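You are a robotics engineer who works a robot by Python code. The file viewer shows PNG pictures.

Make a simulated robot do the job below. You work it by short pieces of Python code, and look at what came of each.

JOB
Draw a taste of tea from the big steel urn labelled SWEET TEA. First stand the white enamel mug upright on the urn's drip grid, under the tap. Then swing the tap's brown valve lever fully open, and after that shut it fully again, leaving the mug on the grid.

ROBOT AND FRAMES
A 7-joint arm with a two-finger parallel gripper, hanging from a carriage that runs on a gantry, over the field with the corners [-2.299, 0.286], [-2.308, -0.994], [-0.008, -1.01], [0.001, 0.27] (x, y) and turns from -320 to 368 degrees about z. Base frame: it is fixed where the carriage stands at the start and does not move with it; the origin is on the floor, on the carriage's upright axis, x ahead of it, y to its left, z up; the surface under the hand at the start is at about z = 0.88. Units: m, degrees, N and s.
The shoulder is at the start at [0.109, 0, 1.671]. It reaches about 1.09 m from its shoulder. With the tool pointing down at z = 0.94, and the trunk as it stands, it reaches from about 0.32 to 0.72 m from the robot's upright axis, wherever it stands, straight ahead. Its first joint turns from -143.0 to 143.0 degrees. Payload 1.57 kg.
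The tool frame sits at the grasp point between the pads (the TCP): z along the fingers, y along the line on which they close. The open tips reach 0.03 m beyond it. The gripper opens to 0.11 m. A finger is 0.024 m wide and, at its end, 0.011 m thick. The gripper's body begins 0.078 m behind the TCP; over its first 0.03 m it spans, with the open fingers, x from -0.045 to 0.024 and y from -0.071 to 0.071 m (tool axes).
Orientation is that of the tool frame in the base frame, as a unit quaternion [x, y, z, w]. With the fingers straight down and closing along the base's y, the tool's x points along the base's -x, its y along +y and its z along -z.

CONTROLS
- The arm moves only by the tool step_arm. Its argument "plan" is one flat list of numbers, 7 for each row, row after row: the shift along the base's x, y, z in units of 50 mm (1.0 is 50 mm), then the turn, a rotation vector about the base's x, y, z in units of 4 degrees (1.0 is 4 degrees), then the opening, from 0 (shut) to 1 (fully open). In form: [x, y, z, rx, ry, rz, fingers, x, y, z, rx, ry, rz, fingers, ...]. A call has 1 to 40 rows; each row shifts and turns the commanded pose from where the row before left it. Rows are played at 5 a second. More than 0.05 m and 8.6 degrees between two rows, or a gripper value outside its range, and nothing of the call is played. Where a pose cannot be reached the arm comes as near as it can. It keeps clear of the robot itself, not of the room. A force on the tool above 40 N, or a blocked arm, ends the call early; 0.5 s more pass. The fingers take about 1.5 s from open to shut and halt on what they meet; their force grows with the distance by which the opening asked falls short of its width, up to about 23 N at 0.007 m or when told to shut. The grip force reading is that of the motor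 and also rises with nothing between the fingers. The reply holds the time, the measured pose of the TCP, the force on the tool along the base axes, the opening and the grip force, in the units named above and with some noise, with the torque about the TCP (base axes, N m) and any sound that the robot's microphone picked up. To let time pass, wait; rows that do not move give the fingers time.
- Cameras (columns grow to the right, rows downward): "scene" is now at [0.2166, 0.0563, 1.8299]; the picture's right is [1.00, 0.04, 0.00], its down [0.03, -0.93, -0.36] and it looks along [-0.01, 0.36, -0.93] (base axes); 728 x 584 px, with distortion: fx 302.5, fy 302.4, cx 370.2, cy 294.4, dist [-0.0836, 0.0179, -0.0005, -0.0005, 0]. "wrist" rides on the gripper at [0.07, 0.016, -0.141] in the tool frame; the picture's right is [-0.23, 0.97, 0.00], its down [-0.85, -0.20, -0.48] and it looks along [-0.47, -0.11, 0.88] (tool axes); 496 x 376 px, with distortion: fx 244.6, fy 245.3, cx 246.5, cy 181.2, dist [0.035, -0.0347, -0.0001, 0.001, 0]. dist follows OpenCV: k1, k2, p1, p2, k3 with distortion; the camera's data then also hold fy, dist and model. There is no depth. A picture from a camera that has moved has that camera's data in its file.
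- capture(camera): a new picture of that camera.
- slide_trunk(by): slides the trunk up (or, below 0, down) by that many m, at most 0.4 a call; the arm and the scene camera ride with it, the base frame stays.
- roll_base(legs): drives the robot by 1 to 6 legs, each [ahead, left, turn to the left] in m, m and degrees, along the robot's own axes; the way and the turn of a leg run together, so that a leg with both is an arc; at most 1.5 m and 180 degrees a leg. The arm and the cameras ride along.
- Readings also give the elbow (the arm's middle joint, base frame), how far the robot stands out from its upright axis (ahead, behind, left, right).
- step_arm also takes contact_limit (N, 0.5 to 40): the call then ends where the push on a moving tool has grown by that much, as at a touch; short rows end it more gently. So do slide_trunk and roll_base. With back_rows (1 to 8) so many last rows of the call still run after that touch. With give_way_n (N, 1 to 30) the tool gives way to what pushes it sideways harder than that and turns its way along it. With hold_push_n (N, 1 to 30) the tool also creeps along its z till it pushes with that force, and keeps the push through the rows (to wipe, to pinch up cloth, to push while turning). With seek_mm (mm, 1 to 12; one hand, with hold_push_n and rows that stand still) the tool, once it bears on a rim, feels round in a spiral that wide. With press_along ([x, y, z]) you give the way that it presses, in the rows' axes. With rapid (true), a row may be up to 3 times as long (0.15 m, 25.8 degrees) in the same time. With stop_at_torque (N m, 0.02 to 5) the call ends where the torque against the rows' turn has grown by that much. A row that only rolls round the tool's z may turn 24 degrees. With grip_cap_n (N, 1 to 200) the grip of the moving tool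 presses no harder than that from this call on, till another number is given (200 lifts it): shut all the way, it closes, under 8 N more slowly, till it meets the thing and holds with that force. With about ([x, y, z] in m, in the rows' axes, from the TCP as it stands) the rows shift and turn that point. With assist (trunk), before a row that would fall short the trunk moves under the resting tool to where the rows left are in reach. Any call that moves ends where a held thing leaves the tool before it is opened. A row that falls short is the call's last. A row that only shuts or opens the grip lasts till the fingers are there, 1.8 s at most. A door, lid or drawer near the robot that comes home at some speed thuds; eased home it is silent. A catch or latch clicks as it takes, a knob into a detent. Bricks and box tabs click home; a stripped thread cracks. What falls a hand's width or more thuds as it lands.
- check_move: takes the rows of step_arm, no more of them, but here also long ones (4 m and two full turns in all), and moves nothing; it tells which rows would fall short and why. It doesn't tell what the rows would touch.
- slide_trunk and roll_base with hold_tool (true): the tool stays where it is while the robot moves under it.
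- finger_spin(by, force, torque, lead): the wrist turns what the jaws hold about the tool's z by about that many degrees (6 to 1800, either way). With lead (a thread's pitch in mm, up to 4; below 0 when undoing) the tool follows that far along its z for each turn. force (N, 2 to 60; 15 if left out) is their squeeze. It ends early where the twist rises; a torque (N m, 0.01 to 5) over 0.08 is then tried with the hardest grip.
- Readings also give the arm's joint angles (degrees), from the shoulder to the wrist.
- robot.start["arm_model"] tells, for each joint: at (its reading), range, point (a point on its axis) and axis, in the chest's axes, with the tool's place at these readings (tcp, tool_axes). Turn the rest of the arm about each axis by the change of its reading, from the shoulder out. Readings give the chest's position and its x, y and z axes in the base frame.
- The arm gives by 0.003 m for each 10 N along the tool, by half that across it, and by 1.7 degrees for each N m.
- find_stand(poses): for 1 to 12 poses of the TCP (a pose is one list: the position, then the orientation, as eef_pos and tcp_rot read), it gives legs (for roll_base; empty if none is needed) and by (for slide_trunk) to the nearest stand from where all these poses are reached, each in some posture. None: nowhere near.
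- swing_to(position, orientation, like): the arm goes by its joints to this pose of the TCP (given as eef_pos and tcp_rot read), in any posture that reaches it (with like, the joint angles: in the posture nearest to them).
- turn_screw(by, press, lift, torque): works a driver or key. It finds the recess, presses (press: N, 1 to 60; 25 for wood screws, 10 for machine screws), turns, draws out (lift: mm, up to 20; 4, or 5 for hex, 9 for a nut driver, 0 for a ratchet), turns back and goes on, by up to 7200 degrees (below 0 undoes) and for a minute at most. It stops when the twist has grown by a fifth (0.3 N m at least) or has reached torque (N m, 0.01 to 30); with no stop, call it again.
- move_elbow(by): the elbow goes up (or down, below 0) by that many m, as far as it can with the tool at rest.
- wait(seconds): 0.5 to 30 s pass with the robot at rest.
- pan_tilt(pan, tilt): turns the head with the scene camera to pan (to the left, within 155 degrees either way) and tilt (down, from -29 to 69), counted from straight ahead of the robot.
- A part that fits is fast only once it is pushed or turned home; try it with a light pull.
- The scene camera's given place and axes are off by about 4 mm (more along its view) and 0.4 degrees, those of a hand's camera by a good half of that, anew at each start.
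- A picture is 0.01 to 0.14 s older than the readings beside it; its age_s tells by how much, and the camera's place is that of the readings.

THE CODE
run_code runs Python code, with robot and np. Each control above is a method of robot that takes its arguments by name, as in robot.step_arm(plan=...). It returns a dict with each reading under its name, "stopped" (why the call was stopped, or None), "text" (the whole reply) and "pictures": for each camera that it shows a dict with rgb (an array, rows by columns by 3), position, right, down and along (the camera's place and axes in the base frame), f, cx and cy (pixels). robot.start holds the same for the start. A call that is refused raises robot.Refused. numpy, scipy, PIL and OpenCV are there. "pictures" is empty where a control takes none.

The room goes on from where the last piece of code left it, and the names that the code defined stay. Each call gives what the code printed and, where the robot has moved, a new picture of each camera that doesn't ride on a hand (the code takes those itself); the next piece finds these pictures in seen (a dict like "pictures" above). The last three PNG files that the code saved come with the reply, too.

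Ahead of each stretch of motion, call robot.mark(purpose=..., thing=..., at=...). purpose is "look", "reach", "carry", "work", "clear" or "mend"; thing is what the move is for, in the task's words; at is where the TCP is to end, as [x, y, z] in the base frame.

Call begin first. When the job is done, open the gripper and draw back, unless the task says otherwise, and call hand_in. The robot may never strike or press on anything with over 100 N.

Request:
begin()

```text
The code runs in /workdir/runs/start0.
t: 0.0
eef_pos: [0.71, -0.0429, 1.4002]
tcp_rot: [0.001, 1.0, 0.0, 0.0]
force: [0.1, 0.2, -0.2]
wrist_torque: [0.0, 0.02, 0.01]
width: 0.1101
grip_force: 0.0
joint angles: [54.4, 37.4, -31.0, 4.7, 22.3, -39.3, 16.5]
elbow: [0.5033, -0.1063, 1.6405]
trunk travel left (down, up): [-0.524, 0.071]
robot x, y, heading: [-0.002, -0.0008, -0.1]
stands out: [0.773, 0.14, 0.106, 0.235]
chest position: [-0.0017, -0.0003, 1.586]
chest axes: [[1.0, 0.0, 0.0], [0.0, 1.0, 0.0], [0.0, 0.0, 1.0]]
head pan, tilt: [92.0, 68.8]
at 0 s; pictures: scene
```

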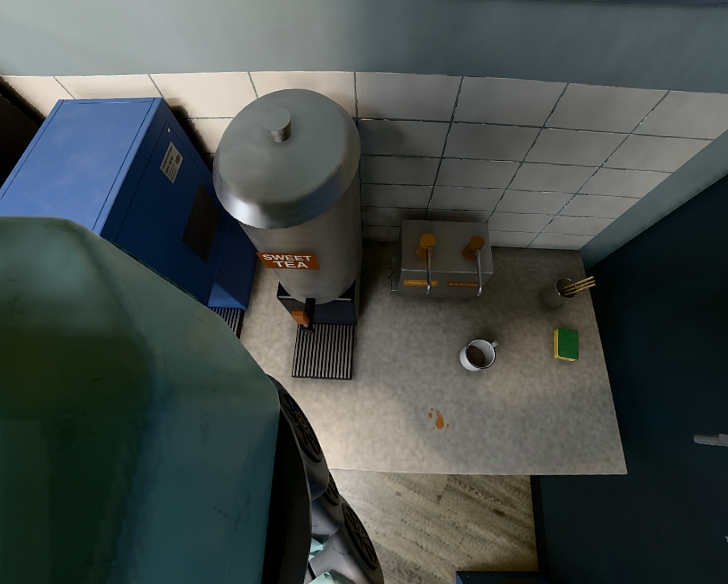

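```python
import numpy as np, cv2
from PIL import Image
s=robot.start
for k,v in s.items():
    if k!='pictures': print(k, v)
for k,v in s['pictures'].items():
    print(k,{a:b for a,b in v.items() if a!='rgb'})
w=robot.capture(camera='wrist')
print({a:b for a,b in w['pictures']['wrist'].items() if a!='rgb'})
Image.fromarray(w['pictures']['wrist']['rgb']).resize((992,752),Image.LANCZOS).save('w.png')
S0=s['pictures']['scene']
im=Image.fromarray(S0['rgb'])
im.crop((230,220,410,400)).resize((1080,1080),Image.BICUBIC).save('a.png')
im.crop((430,310,530,400)).resize((1000,900),Image.BICUBIC).save('b.png')
```

```text
stopped None
text t: 0.0
eef_pos: [0.71, -0.0429, 1.4002]
tcp_rot: [0.001, 1.0, 0.0, 0.0]
force: [0.1, 0.2, -0.2]
wrist_torque: [0.0, 0.02, 0.01]
width: 0.1101
grip_force: 0.0
joint angles: [54.4, 37.4, -31.0, 4.7, 22.3, -39.3, 16.5]
elbow: [0.5033, -0.1063, 1.6405]
trunk travel left (down, up): [-0.524, 0.071]
robot x, y, heading: [-0.002, -0.0008, -0.1]
stands out: [0.773, 0.14, 0.106, 0.235]
chest position: [-0.0017, -0.0003, 1.586]
chest axes: [[1.0, 0.0, 0.0], [0.0, 1.0, 0.0], [0.0, 0.0, 1.0]]
head pan, tilt: [92.0, 68.8]
t 0.0
eef_pos [0.71, -0.0429, 1.4002]
tcp_rot [0.001, 1.0, 0.0, 0.0]
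force [0.1, 0.2, -0.2]
wrist_torque [0.0, 0.02, 0.01]
width 0.1101
grip_force 0.0
joint angles [54.4, 37.4, -31.0, 4.7, 22.3, -39.3, 16.5]
elbow [0.5033, -0.1063, 1.6405]
trunk travel left (down, up) [-0.524, 0.071]
robot x, y, heading [-0.002, -0.0008, -0.1]
stands out [0.773, 0.14, 0.106, 0.235]
chest position [-0.0017, -0.0003, 1.586]
chest axes [[1.0, 0.0, 0.0], [0.0, 1.0, 0.0], [0.0, 0.0, 1.0]]
head pan, tilt [92.0, 68.8]
arm_model {'at': [54.38, 37.43, -30.96, 4.72, 22.26, -39.3, 16.52], 'range': [[-141.0, 141.0], [-24.0, 37.0], [-36.0, 36.0], [-17.0, 37.0], [-164.0, 164.0], [-39.0, 39.0], [-172.0, 172.0]], 'point': [[0.11, 0.0, 0.085], [0.1697, -0.0833, -0.0687], [0.2622, -0.1548, -0.0228], [0.5051, -0.1038, 0.0528], [0.5603, -0.0874, 0.0833], [0.7112, -0.0427, 0.0478], [0.7112, -0.0427, -0.0122]], 'axis': [[0.0, 0.0, -1.0], [-2.4386, -1.7473, 0.0], [0.4421, -0.6169, -1.8504], [0.371, -3.7508, 1.3392], [0.8471, 0.251, 0.4684], [0.8523, -2.8764, 0.0003], [0.0003, 0.0, -1.0]], 'slides': [False, False, False, False, False, False, False], 'tcp': [0.7112, -0.0427, -0.1852], 'tool_axes': [[-1.0, 0.0002, -0.0003], [0.0002, 1.0, 0.0], [0.0003, 0.0, -1.0]]}
scene {'position': array([0.2166, 0.0563, 1.8299]), 'right': array([0.9994, 0.035 , 0.    ]), 'down': array([ 0.0327, -0.9315, -0.3624]), 'along': array([-0.0127,  0.3621, -0.932 ]), 'f': 302.5, 'cx': 370.2, 'cy': 294.4, 'fy': 302.4, 'dist': array([-0.0836,  0.0179, -0.0005, -0.0005,  0.    ]), 'model': 'radial', 'age_s': 0.051}
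wrist {'position': array([ 0.6396, -0.0259,  1.5418]), 'right': array([0.227 , 0.9739, 0.0015]), 'down': array([ 0.855 , -0.2001,  0.4784]), 'along': array([ 0.4662, -0.1073, -0.8781]), 'f': 244.6, 'cx': 246.5, 'cy': 181.2, 'fy': 245.3, 'dist': array([ 0.035 , -0.0347, -0.0001,  0.001 ,  0.    ]), 'model': 'radial', 'age_s': 0.023}
{'position': array([ 0.6396, -0.0259,  1.5418]), 'right': array([0.227 , 0.9739, 0.0015]), 'down': array([ 0.855 , -0.2001,  0.4784]), 'along': array([ 0.4662, -0.1073, -0.8781]), 'f': 244.6, 'cx': 246.5, 'cy': 181.2, 'fy': 245.3, 'dist': array([ 0.035 , -0.0347, -0.0001,  0.001 ,  0.    ]), 'model': 'radial', 'age_s': 0.023}
at 0 s; pictures: w.png, a.png, b.png
```

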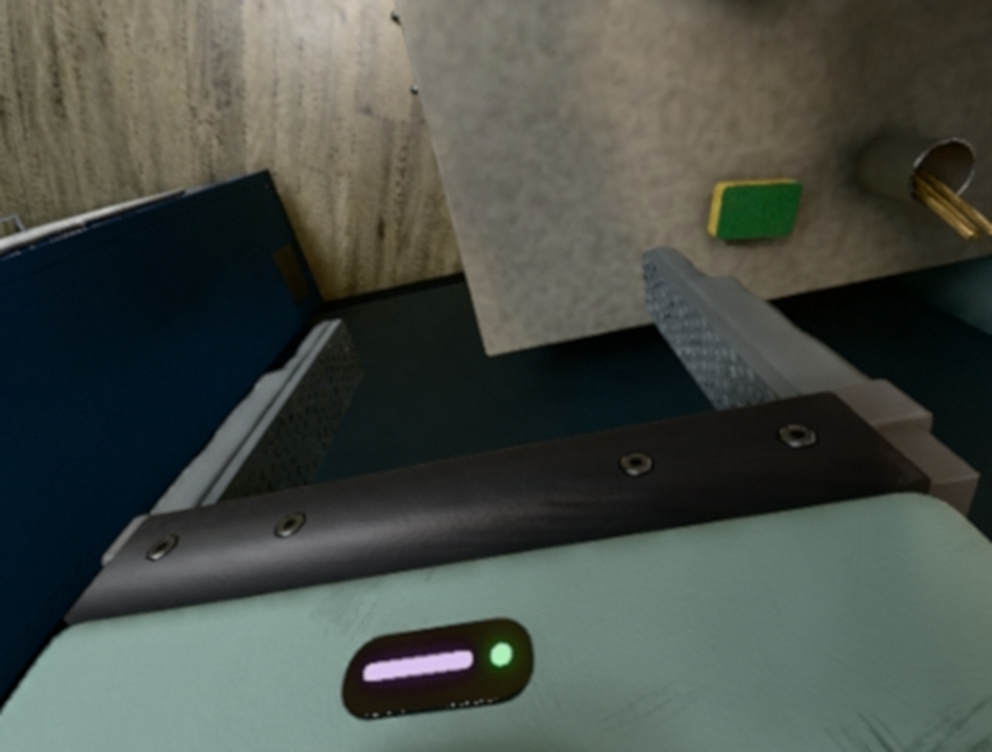

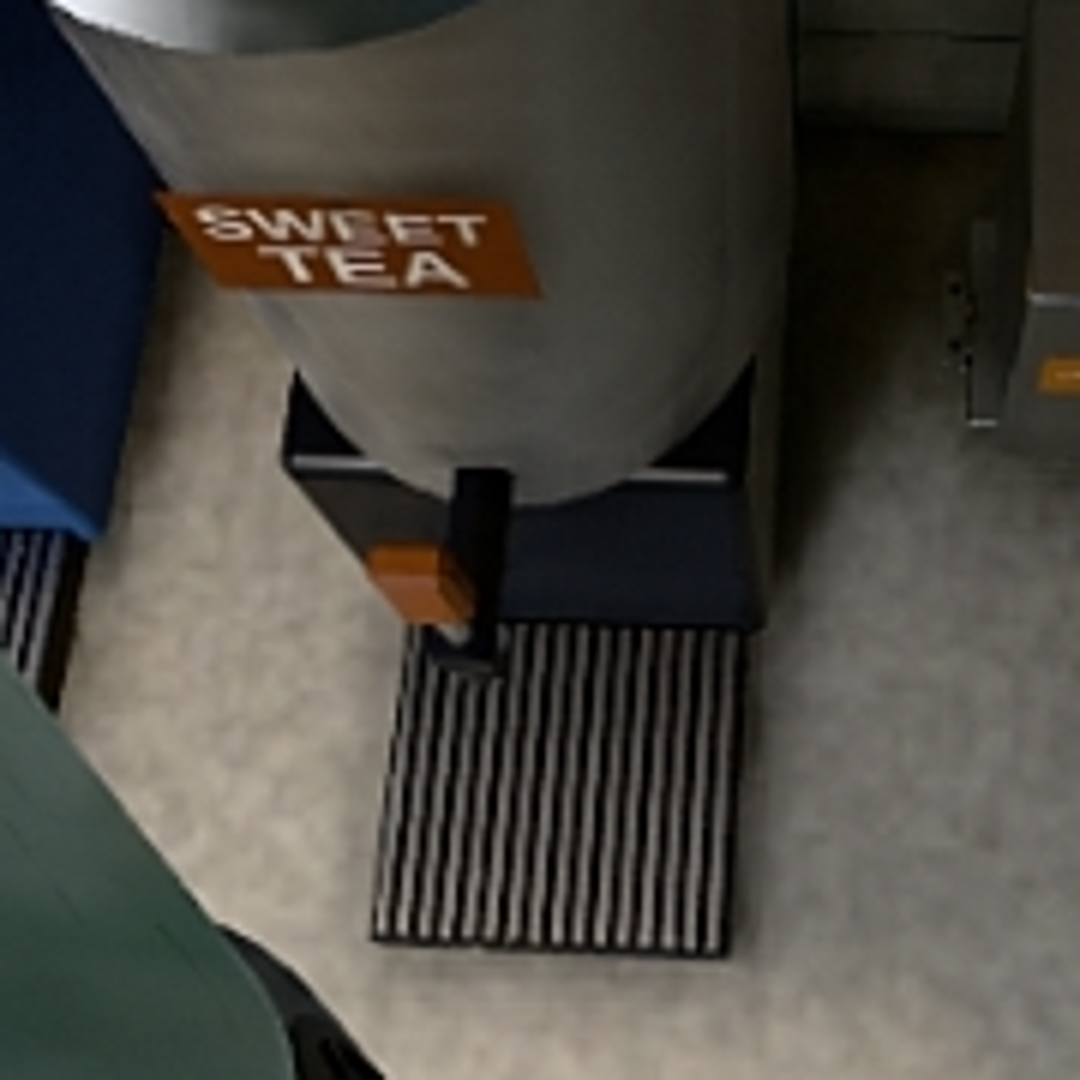

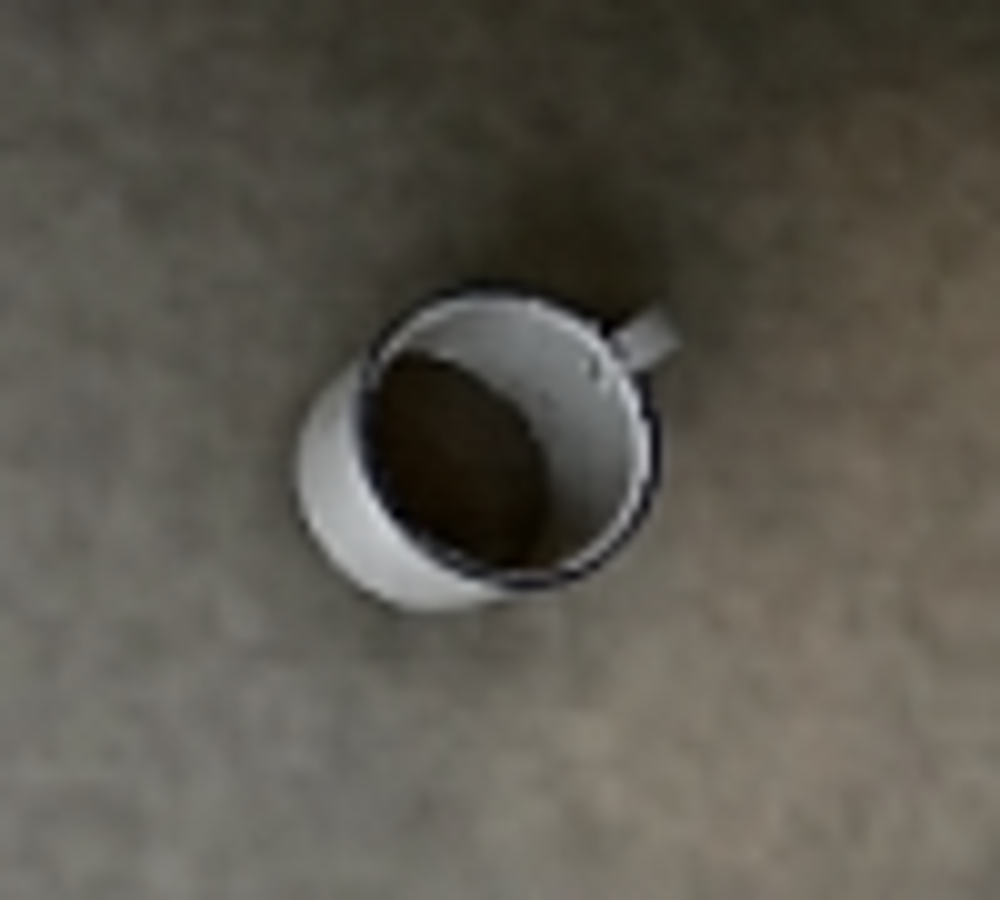

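```python
from scipy.spatial.transform import Rotation as R
def Kof(c): return np.array([[c['f'],0,c['cx']],[0,c.get('fy',c['f']),c['cy']],[0,0,1.]])
def ray(c,u,v):
    p=cv2.undistortPointsIter(np.array([[[u,v]]],float),Kof(c),np.array(c['dist'],float),None,None,(3,100,1e-9))[0,0]
    d=p[0]*np.array(c['right'])+p[1]*np.array(c['down'])+np.array(c['along'])
    return np.array(c['position']),d/np.linalg.norm(d)
def onz(c,u,v,z):
    o,d=ray(c,u,v); return o+d*(z-o[2])/d[2]
def ony(c,u,v,y):
    o,d=ray(c,u,v); return o+d*(y-o[1])/d[1]
def proj(c,P):
    P=np.atleast_2d(np.array(P,float))-np.array(c['position'])
    Q=np.stack([P@np.array(c['right']),P@np.array(c['down']),P@np.array(c['along'])],1)
    return cv2.projectPoints(Q,np.zeros(3),np.zeros(3),Kof(c),np.array(c['dist'],float))[0][:,0]
def tri(obs):
    A=np.zeros((3,3));b=np.zeros(3);rs=[]
    for c,u,v in obs:
        o,d=ray(c,u,v);M=np.eye(3)-np.outer(d,d);A+=M;b+=M@o;rs.append((o,M))
    p=np.linalg.solve(A,b)
    return p,[round(float(np.linalg.norm(M@(p-o))),4) for o,M in rs]
np.set_printoptions(precision=4,suppress=True)
W0=w['pictures']['wrist']
print('counter corner',tri([(S0,626.5,474),(W0,244,177.5)]))
print('sponge',tri([(S0,568,344),(W0,380,105)]))
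for n,(u,v) in dict(cFR=(626.5,474),cFL=(330,469),cBR=(580,249),back=(380,241),gFL=(292,376.5),gFR=(351.5,379.5),gBR=(355,325),gBL=(298,323.5),mugbase=(474,357)).items():
    print(n,onz(S0,u,v,.88),onz(S0,u,v,.90))
for z in (.95,.96,.97,.98):
    print(z,onz(S0,480.5,353,z),onz(S0,465.5,352,z),onz(S0,496,355,z),onz(S0,497,342.5,z))
im.resize((1456,1168),Image.BICUBIC).point(lambda x:255*(x/255)**.65).save('a.png')
```

```text
counter corner (array([ 0.9832, -0.1137,  0.867 ]), [0.0008, 0.0008])
sponge (array([0.8384, 0.2673, 0.9128]), [0.0019, 0.0019])
cFR [ 0.9728 -0.1122  0.88  ] [ 0.9569 -0.1086  0.9   ]
cFL [ 0.1091 -0.1066  0.88  ] [ 0.1114 -0.1032  0.9   ]
cBR [0.9819 0.6347 0.88  ] [0.9658 0.6225 0.9   ]
back [0.2319 0.6344 0.88  ] [0.2316 0.6222 0.9   ]
gFL [-0.0275  0.1456  0.88  ] [-0.0223  0.1437  0.9   ]
gFR [0.1564 0.1443 0.88  ] [0.1576 0.1424 0.9   ]
gBR [0.1581 0.3171 0.88  ] [0.1593 0.3116 0.9   ]
gBL [-0.0283  0.3152  0.88  ] [-0.0231  0.3097  0.9   ]
mugbase [0.5389 0.2246 0.88  ] [0.5321 0.2211 0.9   ]
0.95 [0.5355 0.2245 0.95  ] [0.4909 0.2264 0.95  ] [0.5817 0.2196 0.95  ] [0.5887 0.2572 0.95  ]
0.96 [0.5319 0.2226 0.96  ] [0.4877 0.2244 0.96  ] [0.5776 0.2177 0.96  ] [0.5845 0.2549 0.96  ]
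0.97 [0.5283 0.2207 0.97  ] [0.4846 0.2225 0.97  ] [0.5734 0.2159 0.97  ] [0.5803 0.2526 0.97  ]
0.98 [0.5247 0.2187 0.98  ] [0.4815 0.2206 0.98  ] [0.5693 0.214  0.98  ] [0.576  0.2503 0.98  ]
at 0 s; pictures: a.png
```

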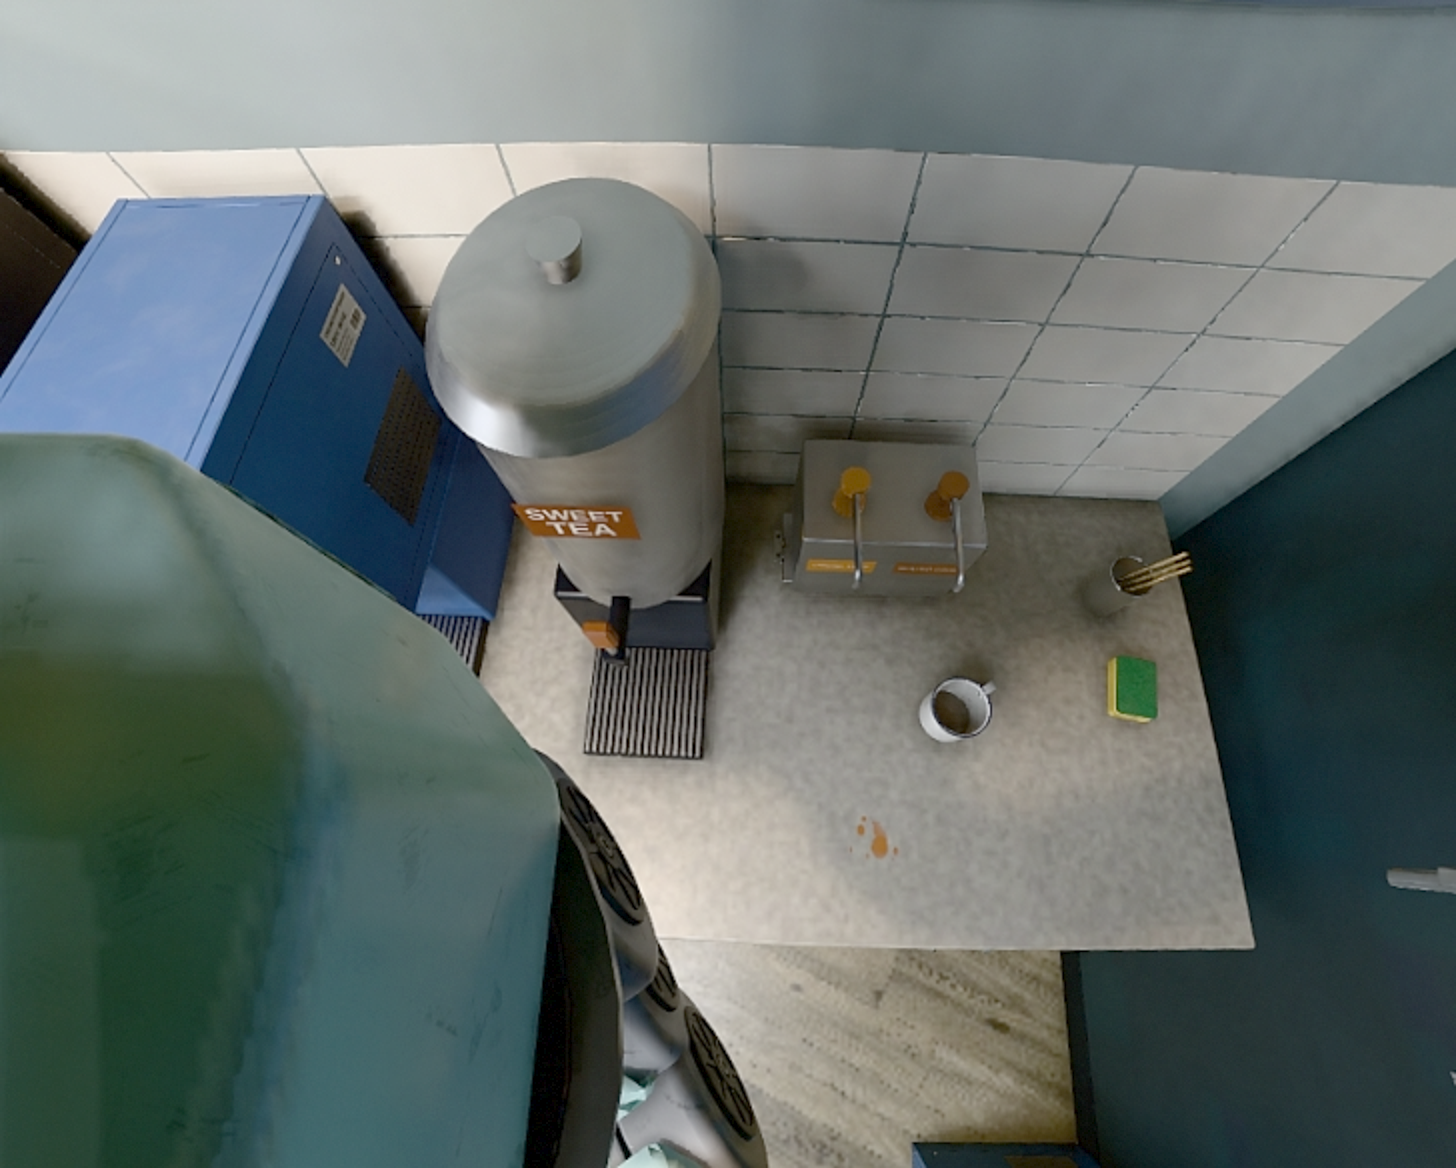

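```python
def onx(c,u,v,x):
    o,d=ray(c,u,v); return o+d*(x-o[0])/d[0]
for n,(u,v) in dict(levertop=(297.2,313.5),leverbot=(303,323),tapfront=(307.3,330),pipe_root=(310.3,298),knob=(276.5,119),label=(287,252.5),standtop=(315,298.5)).items():
    print(n,onx(S0,u,v,.066))
print('blue thing', tri([(S0,457,571.5),(W0,134,86)]))
AM=s['arm_model']
def fk(q,chest=np.array([0,0,1.586]),yaw=0):
    T=np.eye(4);pts=[]
    for i in range(7):
        p=np.array(AM['point'][i]);a=np.array(AM['axis'][i])
        pts.append(T[:3,:3]@p+T[:3,3])
        Rm=R.from_rotvec(a*np.radians(q[i]-AM['at'][i])).as_matrix()
        M=np.eye(4);M[:3,:3]=Rm;M[:3,3]=p-Rm@p
        T=T@M
    tcp=T[:3,:3]@np.array(AM['tcp'])+T[:3,3]
    Rt=T[:3,:3]@np.array(AM['tool_axes']).T
    Y=R.from_euler('z',yaw,degrees=True).as_matrix()
    return Y@tcp+chest,Y@Rt,np.array(pts)@Y.T+chest
print(fk([0]*7))
def ori(head,pitch,roll=0):
    h,p=np.radians([head,pitch])
    z=np.array([np.cos(h)*np.cos(p),np.sin(h)*np.cos(p),-np.sin(p)])
    y=np.array([-np.sin(h),np.cos(h),0]);x=np.cross(y,z)
    return R.from_matrix(np.stack([x,y,z],1))*R.from_euler('z',roll,degrees=True)
print(ori(0,90).as_quat(),ori(60,20).as_matrix())
def pose(p,r): return list(map(float,p))+list(map(float,r.as_quat()))
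for roll in (0,180):
  for pit in (15,30):
    ps=[pose([.53,.22,.92],ori(55,pit,roll)),pose([.066,.23,.94],ori(85,pit,roll)),pose([.066,.23,1.24],ori(90,0,roll)),pose([.066,.15,1.18],ori(90,0,roll))]
    r=robot.find_stand(poses=ps);print(roll,pit,r['text'])
```

```text
levertop [0.066  0.2316 1.2614]
leverbot [0.066  0.2283 1.2042]
tapfront [0.066  0.2256 1.1552]
pipe_root [0.066  0.3021 1.161 ]
knob [0.066  0.445  1.5247]
label [0.066  0.3033 1.3786]
standtop [0.066  0.3211 1.1066]
blue thing (array([ 0.6884, -0.7264, -0.0224]), [0.0011, 0.0011])
(array([0.1394, 0.0336, 0.7182]), array([[-1.    , -0.    , -0.0001],
       [-0.    ,  1.    , -0.    ],
       [ 0.0001, -0.    , -1.    ]]), array([[0.11  , 0.    , 1.671 ],
       [0.2125, 0.    , 1.5173],
       [0.2125, 0.0336, 1.3963],
       [0.2445, 0.0335, 1.1388],
       [0.2445, 0.0336, 1.0736],
       [0.1395, 0.0336, 0.9512],
       [0.1394, 0.0336, 0.8912]]))
[0. 1. 0. 0.] [[-0.171  -0.866   0.4698]
 [-0.2962  0.5     0.8138]
 [-0.9397  0.     -0.342 ]]
0 15 legs: [[-0.225, 0.075, 0.0]]
by: -0.1
0 30 legs: [[-0.0016, -0.225, 0.0]]
by: 0.0
180 15 legs: [[-0.225, 0.075, 0.0]]
by: -0.1
180 30 legs: [[-0.0016, -0.225, 0.0]]
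by: 0.0
at 0 s; pictures: scene
```

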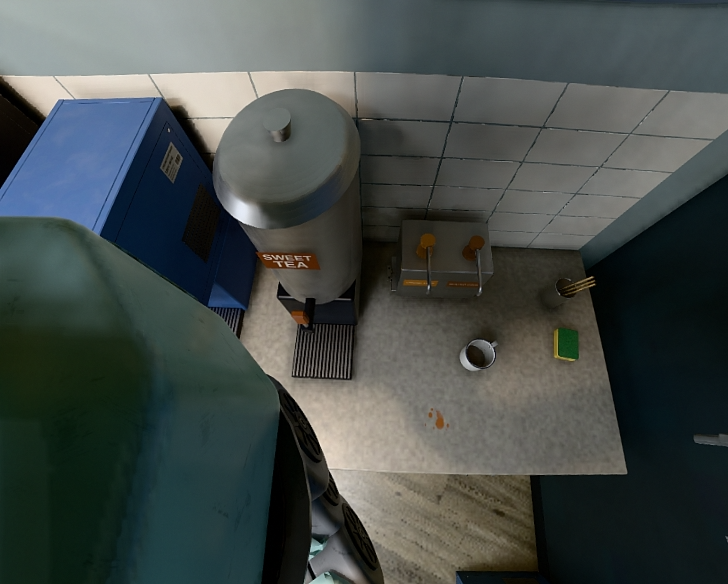

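```python
from scipy.optimize import least_squares
lo=np.array([r[0] for r in AM['range']]);hi=np.array([r[1] for r in AM['range']])
mid=(lo+hi)/2;half=(hi-lo)/2
def ik(p,r,chest,yaw,q0):
    def f(q):
        t,Rt,_=fk(q,chest,yaw)
        return np.r_[(t-p)*100,R.from_matrix(Rt@r.as_matrix().T).as_rotvec()*30,0.3*((q-mid)/half)**3,0.05*(q-mid)/half]
    o=least_squares(f,np.clip(q0,lo+.1,hi-.1),bounds=(lo,hi),max_nfev=40,x_scale=half)
    return o.x,np.linalg.norm(o.fun[:6])
import time
t0=time.time()
for bx,by,yaw,dz in [(-.02,-.45,50,-.25),(-.02,-.5,50,-.3),(-.02,-.55,50,-.35)]:
    print(bx,by,yaw,dz)
    q=np.array([0,5,0,20,0,0,0.])
    for n,p,r,dzz in [('pre',[.47,.135,.99],ori(55,35),dz),('mug',[.53,.22,.92],ori(55,35),dz),('grid',[.066,.23,.94],ori(85,35),dz),('back',[.056,.12,1.0],ori(85,35),dz),('lev',[.066,.23,1.24],ori(90,35),dz),('lev2',[.066,.15,1.18],ori(90,-10),dz),('levH',[.066,.23,1.24],ori(90,35),0),('lev2H',[.066,.15,1.18],ori(90,-20),0)]:
        q,e=ik(np.array(p),r,np.array([bx,by,1.586+dzz]),yaw,q)
        print('  ',n,q.round(0),round(e,2),fk(q,np.array([bx,by,1.586+dzz]),yaw)[2][3].round(2))
print(time.time()-t0)
```

```text
-0.02 -0.45 50 -0.25
   pre [ -9.  10.  27.  31.  44. -30.  31.] 0.0 [ 0.34 -0.22  1.05]
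   mug [-14.  13.  18.  21.  30. -23.   4.] 0.0 [ 0.31 -0.12  1.03]
   grid [-53.   5.  28.  34.  29. -31.  47.] 0.01 [ 0.18 -0.12  1.02]
   back [-61.   1.  36.  37.  22. -32.  73.] 7.45 [ 0.2  -0.16  1.07]
   lev [-45.  25.  36.  33.  88. -39.  48.] 1.36 [ 0.24 -0.04  1.25]
   lev2 [-61.  -5.  36.  37. -35. -25.  87.] 2.61 [ 0.22 -0.21  1.07]
   levH [-46.   9.  30.  36.  46. -33.  47.] 0.01 [ 0.21 -0.1   1.31]
   lev2H [-37.  -2.  -5.  27. -47.   3.  39.] 0.0 [-0.02 -0.26  1.14]
-0.02 -0.5 50 -0.3
   pre [-15.  13.  27.  29.  44. -32.  27.] 0.0 [ 0.34 -0.21  1.03]
   mug [-18.  17.  18.  18.  27. -24.   1.] 0.0 [ 0.3  -0.11  1.03]
   grid [-53.   9.  28.  32.  35. -32.  41.] 0.01 [ 0.17 -0.12  1.  ]
   back [-48.  14.  36.  37.  68. -36.  62.] 4.64 [ 0.22 -0.13  1.09]
   lev [-55.  25.  36.  28.  69. -39.  26.] 2.16 [ 0.17 -0.07  1.2 ]
   lev2 [-57.   3.  36.  37. -13. -24.  74.] 3.6 [ 0.2  -0.2   1.02]
   levH [-50.  10.  27.  32.  41. -31.  36.] 0.01 [ 0.18 -0.13  1.3 ]
   lev2H [-37.   1.  -3.  26. -39.   2.  34.] 0.0 [-0.   -0.27  1.14]
-0.02 -0.55 50 -0.35
   pre [-21.  17.  26.  26.  39. -33.  20.] 0.0 [ 0.32 -0.2   1.01]
   mug [-22.  21.  17.  13.  22. -22.  -6.] 0.0 [ 0.29 -0.1   1.05]
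   grid [-55.  13.  27.  29.  36. -33.  32.] 0.0 [ 0.14 -0.13  0.98]
   back [-48.  17.  36.  37.  72. -38.  62.] 0.5 [ 0.22 -0.16  1.07]
   lev [-75.  30.  35.  20.  30. -39.  -7.] 0.01 [ 0.04 -0.09  1.2 ]
   lev2 [-52.  12.  36.  37.  17. -26.  60.] 2.06 [ 0.2  -0.18  1.02]
   levH [-53.  11.  25.  28.  36. -30.  25.] 0.0 [ 0.15 -0.15  1.3 ]
   lev2H [-36.   3.  -4.  23. -36.   3.  30.] 0.0 [-0.   -0.27  1.15]
0.7525303363800049
at 0 s; pictures: none, as the robot has not moved
```

```python
for bx,by,yaw,dz in [(-.01,-.35,30,-.15),(-.01,-.40,30,-.15),(-.01,-.45,30,-.2),(-.01,-.40,0,-.17),(-.01,-.47,50,-.2),(-.01,-.42,50,-.15)]:
    print(bx,by,yaw,dz)
    q=np.array([0,5,0,20,0,0,0.])
    for n,p,r,dzz in [('pre',[.47,.135,.99],ori(55,35),dz),('mug',[.53,.22,.92],ori(55,35),dz),('grid',[.066,.23,.94],ori(80,35),dz),('grid60',[.066,.23,.94],ori(60,35),dz),('back',[.056,.13,1.01],ori(80,35),dz),('lev',[.066,.23,1.24],ori(90,30),dz),('lev2',[.066,.15,1.18],ori(90,-10),dz),('prelevH',[.066,.16,1.26],ori(90,30),0),('levH',[.066,.23,1.24],ori(90,30),0),('lev2H',[.066,.15,1.18],ori(90,-20),0)]:
        q,e=ik(np.array(p),r,np.array([bx,by,1.586+dzz]),yaw,q)
        print('  ',n,q.round(0),round(e,2),fk(q,np.array([bx,by,1.586+dzz]),yaw)[2][3].round(2))
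```

```text
-0.01 -0.35 30 -0.15
   pre [-27.   3.  25.  33.  33. -26.  34.] 0.01 [ 0.32 -0.23  1.09]
   mug [-31.   8.  17.  23.  28. -20.   7.] 0.0 [ 0.31 -0.12  1.07]
   grid [-89.  -2.  23.  33.  -0. -29.  60.] 0.01 [ 0.16 -0.13  1.06]
   grid60 [-70.   3. -13.  32. -52. -26.  15.] 0.03 [-0.1  -0.13  1.03]
   back [-103.   -9.   36.   37.    1.  -34.  100.] 2.56 [ 0.22 -0.12  1.17]
   lev [-65.  24.  36.  37.  96. -39.  65.] 5.87 [0.27 0.02 1.33]
   lev2 [-103.  -12.   24.   36.  -62.  -26.   87.] 0.01 [ 0.23 -0.22  1.11]
   prelevH [-94. -10.  36.  37. -16. -29.  92.] 7.7 [ 0.25 -0.16  1.33]
   levH [-80.   1.  36.  37.  24. -30.  69.] 3.51 [ 0.23 -0.08  1.32]
   lev2H [-57.  -5. -10.  28. -59.   6.  41.] 0.01 [-0.04 -0.25  1.16]
-0.01 -0.4 30 -0.15
   pre [-34.   5.  24.  31.  29. -26.  32.] 0.0 [ 0.32 -0.23  1.09]
   mug [-33.  10.  14.  20.  24. -19.   3.] 0.0 [ 0.3  -0.11  1.08]
   grid [-87.   1.  21.  30.   2. -28.  51.] 0.0 [ 0.14 -0.14  1.06]
   grid60 [-70.   5. -11.  29. -50. -26.  21.] 0.03 [-0.08 -0.14  1.03]
   back [-93.  -4.  36.  37.  14. -34.  87.] 0.79 [ 0.21 -0.15  1.16]
   lev [-68.  20.  36.  37.  79. -37.  60.] 2.33 [ 0.25 -0.03  1.3 ]
   lev2 [-97.  -8.  26.  35. -52. -24.  84.] 0.01 [ 0.21 -0.23  1.1 ]
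   prelevH [-83.  -1.  36.  37.  15. -29.  73.] 6.11 [ 0.23 -0.14  1.32]
   levH [-75.   6.  34.  37.  36. -31.  60.] 0.02 [ 0.23 -0.1   1.32]
   lev2H [-51.  -3. -13.  26. -68.   7.  44.] 0.0 [-0.05 -0.24  1.17]
-0.01 -0.45 30 -0.2
   pre [-37.   8.  24.  30.  32. -29.  31.] 0.0 [ 0.33 -0.23  1.06]
   mug [-38.  13.  15.  19.  22. -20.   4.] 0.0 [ 0.3  -0.12  1.07]
   grid [-85.   5.  23.  30.  11. -29.  46.] 0.0 [ 0.13 -0.14  1.03]
   grid60 [-81.   8.   4.  29. -33. -32.  33.] 0.01 [-0.02 -0.13  0.99]
   back [-86.   3.  36.  37.  30. -35.  76.] 1.3 [ 0.2  -0.16  1.12]
   lev [-69.  21.  33.  35.  71. -39.  51.] 0.01 [ 0.23 -0.05  1.24]
   lev2 [-86.  -2.  30.  37. -29. -25.  72.] 0.02 [ 0.21 -0.22  1.07]
   prelevH [-76.   6.  36.  37.  39. -31.  63.] 2.31 [ 0.24 -0.15  1.34]
   levH [-74.   8.  27.  34.  32. -31.  44.] 0.01 [ 0.2  -0.12  1.28]
   lev2H [-55.  -0. -10.  25. -57.   5.  39.] 0.0 [-0.03 -0.26  1.15]
-0.01 -0.4 0 -0.17
   pre [-33.   6. -23.  31. -20. -29. -40.] 0.0 [ 0.17 -0.1   1.07]
   mug [-35.  11. -14.  20. -11. -20. -16.] 0.0 [ 0.27 -0.09  1.07]
   grid [-77.   5. -22.  30. -30. -24. -22.] 0.0 [-0.06 -0.15  1.05]
   grid60 [-88.   8. -21.  25. -63. -22.  20.] 0.0 [-0.09 -0.14  1.07]
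   back [-78.   2. -36.  37. -39. -26. -57.] 0.65 [-0.14 -0.19  1.15]
   lev [-80.  20. -32.  36. -68. -39. -55.] 0.01 [-0.11 -0.04  1.25]
   lev2 [-57.  -6. -28.  36.  43. -24. -80.] 0.01 [-0.08 -0.23  1.09]
   prelevH [-74.   6. -36.  37. -39. -31. -63.] 3.53 [-0.11 -0.14  1.34]
   levH [-76.   7. -27.  35. -30. -32. -45.] 0.01 [-0.08 -0.11  1.28]
   lev2H [-91.  -0.   8.  26.  45.   3. -31.] 0.0 [ 0.13 -0.27  1.15]
-0.01 -0.47 50 -0.2
   pre [-14.   8.  24.  30.  34. -28.  27.] 0.0 [ 0.32 -0.22  1.07]
   mug [-14.  13.  15.  18.  25. -20.  -1.] 0.0 [ 0.3  -0.11  1.08]
   grid [-62.   4.  24.  30.  14. -29.  47.] 0.0 [ 0.13 -0.14  1.04]
   grid60 [-73.   5.  21.  28.  -5. -33.  59.] 0.0 [ 0.06 -0.12  1.03]
   back [-63.   2.  36.  37.  28. -34.  75.] 2.28 [ 0.2  -0.16  1.12]
   lev [-44.  22.  33.  36.  76. -39.  53.] 0.01 [ 0.24 -0.05  1.25]
   lev2 [-62.  -4.  31.  37. -30. -24.  76.] 0.02 [ 0.21 -0.23  1.08]
   prelevH [-51.   6.  36.  37.  40. -30.  61.] 3.16 [ 0.23 -0.15  1.34]
   levH [-49.   8.  28.  35.  35. -31.  44.] 0.01 [ 0.2  -0.12  1.29]
   lev2H [-36.  -1.  -7.  26. -53.   4.  41.] 0.01 [-0.03 -0.26  1.15]
-0.01 -0.42 50 -0.15
   pre [-10.   5.  23.  30.  33. -26.  27.] 0.0 [ 0.3  -0.23  1.09]
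   mug [-10.  11.  14.  19.  27. -18.  -3.] 0.0 [ 0.3  -0.11  1.09]
   grid [-65.   0.  23.  31.   5. -27.  53.] 0.0 [ 0.14 -0.15  1.07]
   grid60 [-56.   4.  -1.  30. -37. -30.  31.] 0.03 [-0.04 -0.14  1.01]
   back [-70.  -5.  36.  37.  10. -32.  87.] 1.4 [ 0.2  -0.16  1.17]
   lev [-43.  21.  36.  37.  84. -37.  59.] 2.88 [ 0.26 -0.03  1.3 ]
   lev2 [-74.  -9.  27.  34. -54. -23.  90.] 0.01 [ 0.2  -0.24  1.11]
   prelevH [-61.  -3.  36.  37.   8. -27.  75.] 6.73 [ 0.22 -0.16  1.31]
   levH [-52.   5.  36.  37.  39. -29.  62.] 0.41 [ 0.23 -0.11  1.33]
   lev2H [-30.  -3. -11.  26. -67.   7.  48.] 0.0 [-0.06 -0.24  1.16]
at 0 s; pictures: none, as the robot has not moved
```

```python
th=np.radians(50.);V=np.array([[np.sin(th)/th,-(1-np.cos(th))/th],[(1-np.cos(th))/th,np.sin(th)/th]])
leg=np.linalg.solve(V,[-.02,-.52]);print(leg)
robot.mark(purpose='reach',thing='white enamel mug',at=[0.47,0.0,1.40])
r=robot.roll_base(legs=[[float(leg[0]),float(leg[1]),50.]]);print(r['text'])
r=robot.pan_tilt(pan=28,tilt=55);print(r['text'])
```

```text
[-0.2456 -0.4778]
t: 3.1
eef_pos: [0.4713, 0.0047, 1.4013]
tcp_rot: [-0.426, 0.905, 0.0, 0.0]
force: [-0.3, 0.7, 0.3]
wrist_torque: [0.01, 0.02, -0.03]
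width: 0.1101
grip_force: 0.0
joint angles: [54.4, 37.4, -31.0, 4.7, 22.3, -39.3, 16.5]
elbow: [0.3864, -0.1935, 1.6365]
trunk travel left (down, up): [-0.524, 0.071]
robot x, y, heading: [-0.0147, -0.5194, 50.5]
stands out: [0.773, 0.14, 0.106, 0.235]
chest position: [-0.0152, -0.5172, 1.5863]
chest axes: [[0.637, 0.7708, 0.0], [-0.7708, 0.637, 0.0], [0.0, 0.0, 1.0]]
head pan, tilt: [92.0, 68.8]
t: 4.9
eef_pos: [0.4713, 0.0045, 1.4013]
tcp_rot: [-0.426, 0.905, 0.0, 0.0]
force: [1.2, -0.2, 0.4]
wrist_torque: [0.01, -0.02, 0.05]
width: 0.1101
grip_force: 0.0
joint angles: [54.4, 37.4, -31.0, 4.7, 22.3, -39.3, 16.5]
elbow: [0.3864, -0.1935, 1.6365]
trunk travel left (down, up): [-0.524, 0.071]
robot x, y, heading: [-0.0146, -0.5197, 50.5]
stands out: [0.773, 0.14, 0.125, 0.235]
chest position: [-0.0151, -0.5175, 1.5863]
chest axes: [[0.6369, 0.7709, 0.0], [-0.7709, 0.6369, 0.0], [0.0, 0.0, 1.0]]
head pan, tilt: [28.0, 55.1]
at 5 s; pictures: scene
```

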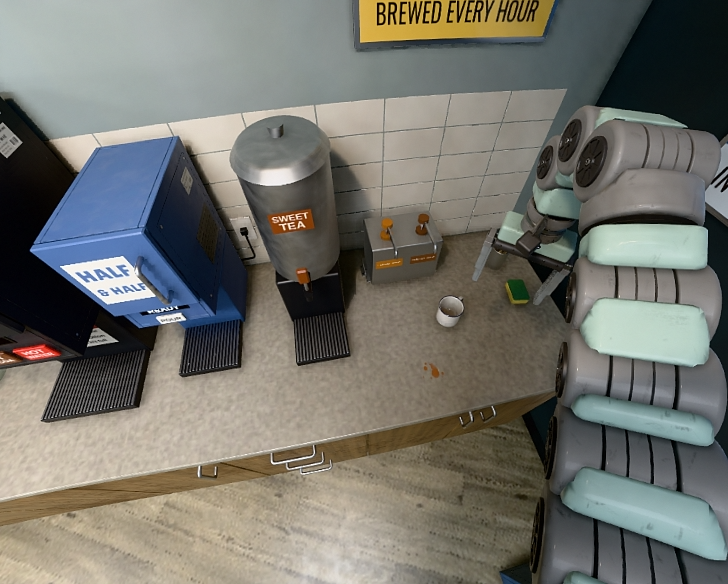

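```python
def cap(cam,n=6):
    cs=[robot.capture(camera=cam)['pictures'][cam] for i in range(n)]
    c=dict(cs[-1]);c['rgb']=np.mean([x['rgb'].astype(float) for x in cs],0).round().astype(np.uint8)
    for k in ('position','right','down','along'): c[k]=np.mean([x[k] for x in cs],0)
    return c
def crop(c,box,k,name,g=.7):
    a=Image.fromarray(c['rgb']).crop(box);a=a.resize((a.width*k,a.height*k),Image.BICUBIC).point(lambda x:255*(x/255)**g);a.save(name);return a
S1=cap('scene');W1=cap('wrist')
print({a:b for a,b in S1.items() if a!='rgb'})
crop(S1,(265,255,365,375),10,'a.png')
crop(S1,(425,285,475,335),20,'b.png',.9)
crop(W1,(0,0,496,376),2,'w.png')
```

```text
{'position': array([ 0.1399, -0.2768,  1.8454]), 'right': array([ 0.9797, -0.2006,  0.    ]), 'down': array([-0.1645, -0.8034, -0.5722]), 'along': array([ 0.1148,  0.5606, -0.8201]), 'f': 302.5, 'cx': 370.2, 'cy': 294.4, 'fy': 302.4, 'dist': array([-0.0836,  0.0179, -0.0005, -0.0005,  0.    ]), 'model': 'radial', 'age_s': 0.049}
at 5 s; pictures: a.png, b.png, w.png
```

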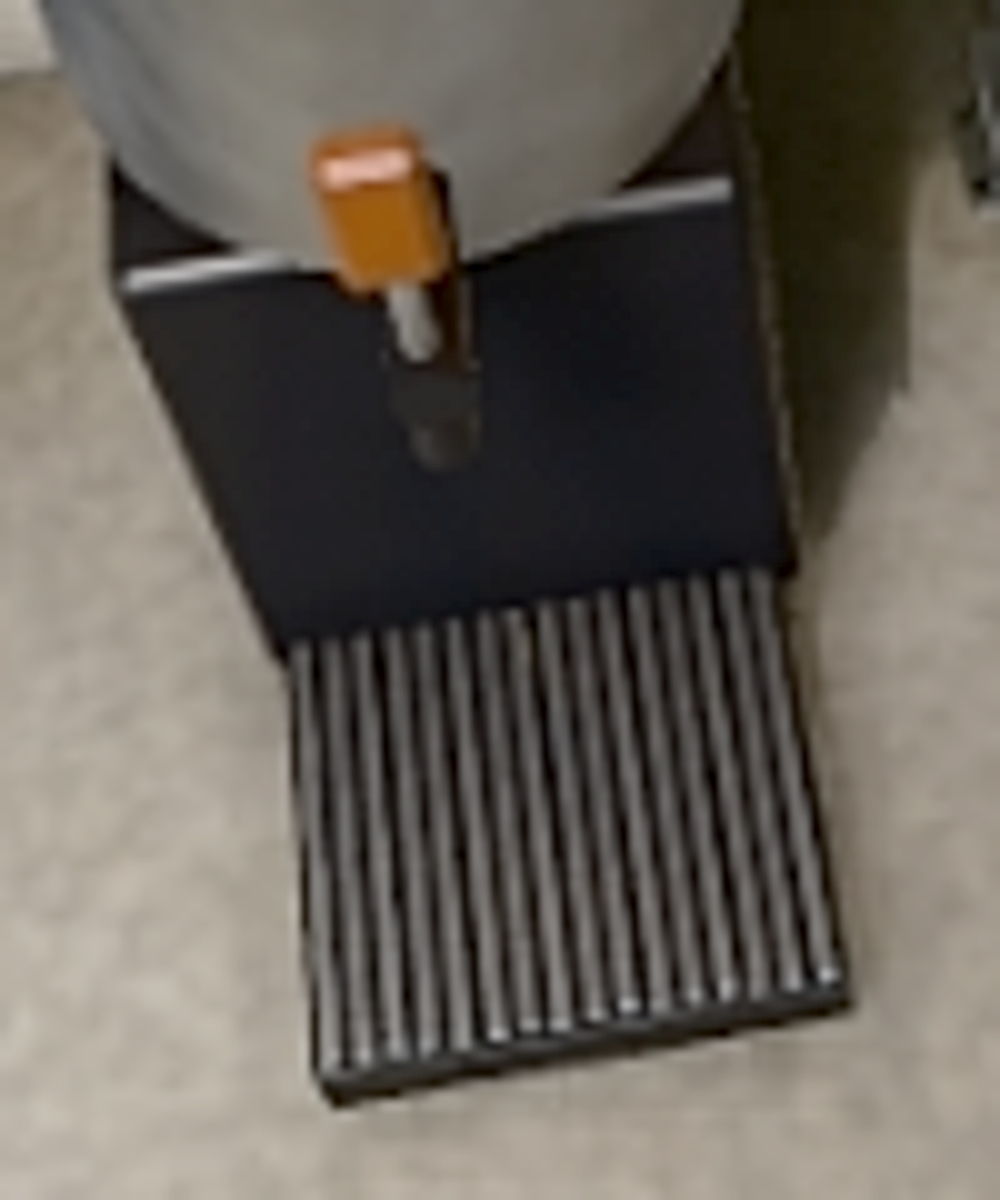

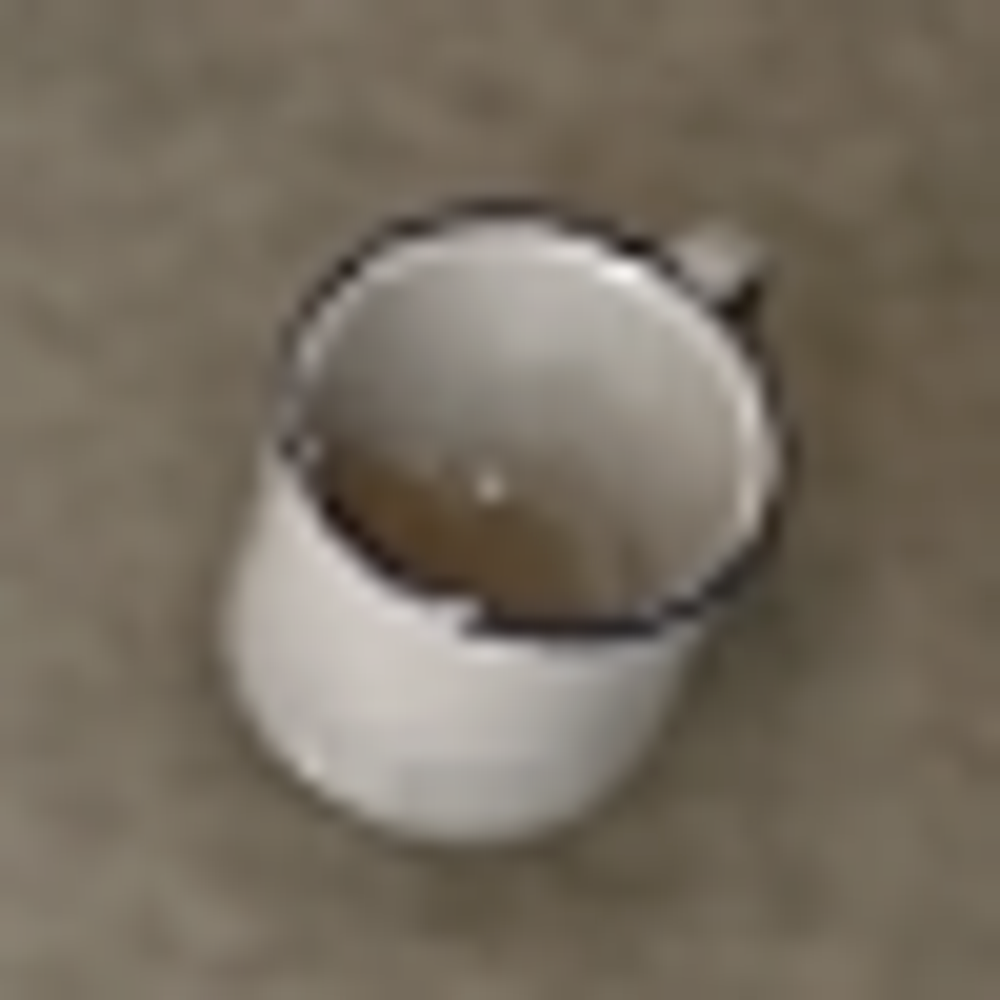

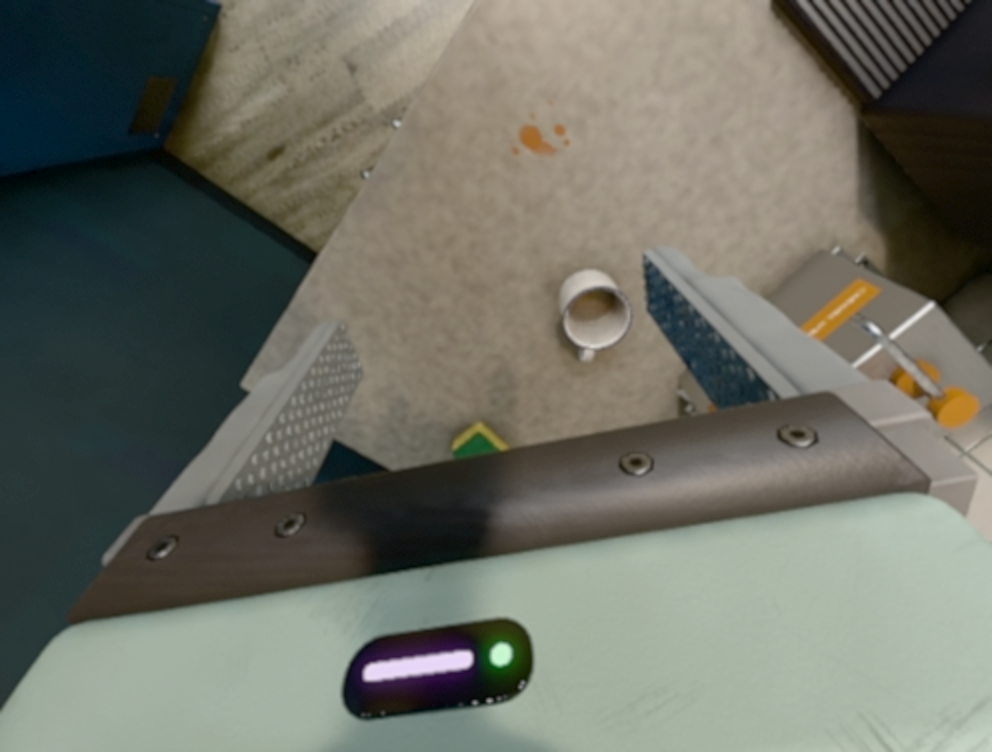

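```python
def px(box,k,X,Y): return (box[0]+X/k-.5,box[1]+Y/k-.5)
A0=lambda X,Y:(S0,)+px((230,220),6,X,Y)
B0=lambda X,Y:(S0,)+px((430,310),10,X,Y)
A1=lambda X,Y:(S1,)+px((265,255),10,X,Y)
B1=lambda X,Y:(S1,)+px((425,285),20,X,Y)
C1=lambda X,Y:(W1,)+px((0,0),2,X,Y)
print('rim centre',tri([B0(510,436),B1(533,420),C1(597,316)]),tri([B0(510,436),B1(533,420)]))
print('handle',tri([B0(660,335),B1(725,255),C1(586,356)]))
print('stain',tri([(S0,439.5,422),(S1,435,372.5),C1(530,137)]))
print('counter corner',tri([(S0,626.5,474),(W0,244,177.5),C1(241,386)]))
print('lever top',tri([A0(404,565),A1(362,155)]))
print('lever bottom front',tri([A0(440,622),A1(395,285)]))
print('stem bottom',tri([A0(460,636),A1(420,352)]))
print('grid FL',tri([A0(383,935),A1(332,1070)]))
print('grid FR',tri([A0(716,950),A1(830,980)]))
print('grid BR',tri([A0(733,632),A1(760,570),C1(880,95)]))
print('spout',onx(*A1(442,447),.066),ony(*A1(442,447),.232))
crop(W1,(265,125,330,190),15,'w.png',1)
crop(S1,(460,130,600,320),6,'b.png',.9)
```

```text
rim centre (array([0.5318, 0.2207, 0.9594]), [0.0016, 0.0041, 0.0056]) (array([0.529 , 0.2209, 0.9674]), [0.0002, 0.0002])
handle (array([0.5872, 0.2565, 0.9427]), [0.0007, 0.0046, 0.0053])
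stain (array([0.4229, 0.0267, 0.8795]), [0.0028, 0.0028, 0.0056])
counter corner (array([ 0.9811, -0.1139,  0.8715]), [0.0012, 0.0015, 0.0021])
lever top (array([0.0655, 0.2313, 1.2605]), [0.0004, 0.0004])
lever bottom front (array([0.0664, 0.2261, 1.2124]), [0.0012, 0.0012])
stem bottom (array([0.0665, 0.2307, 1.1762]), [0.0006, 0.0006])
grid FL (array([-0.0165,  0.1465,  0.91  ]), [0.0003, 0.0003])
grid FR (array([0.1497, 0.1462, 0.9098]), [0.0004, 0.0004])
grid BR (array([0.1496, 0.3086, 0.9088]), [0.0008, 0.0019, 0.0026])
spout [0.066  0.2196 1.1462] [0.0642 0.232  1.1287]
at 5 s; pictures: w.png, b.png
```

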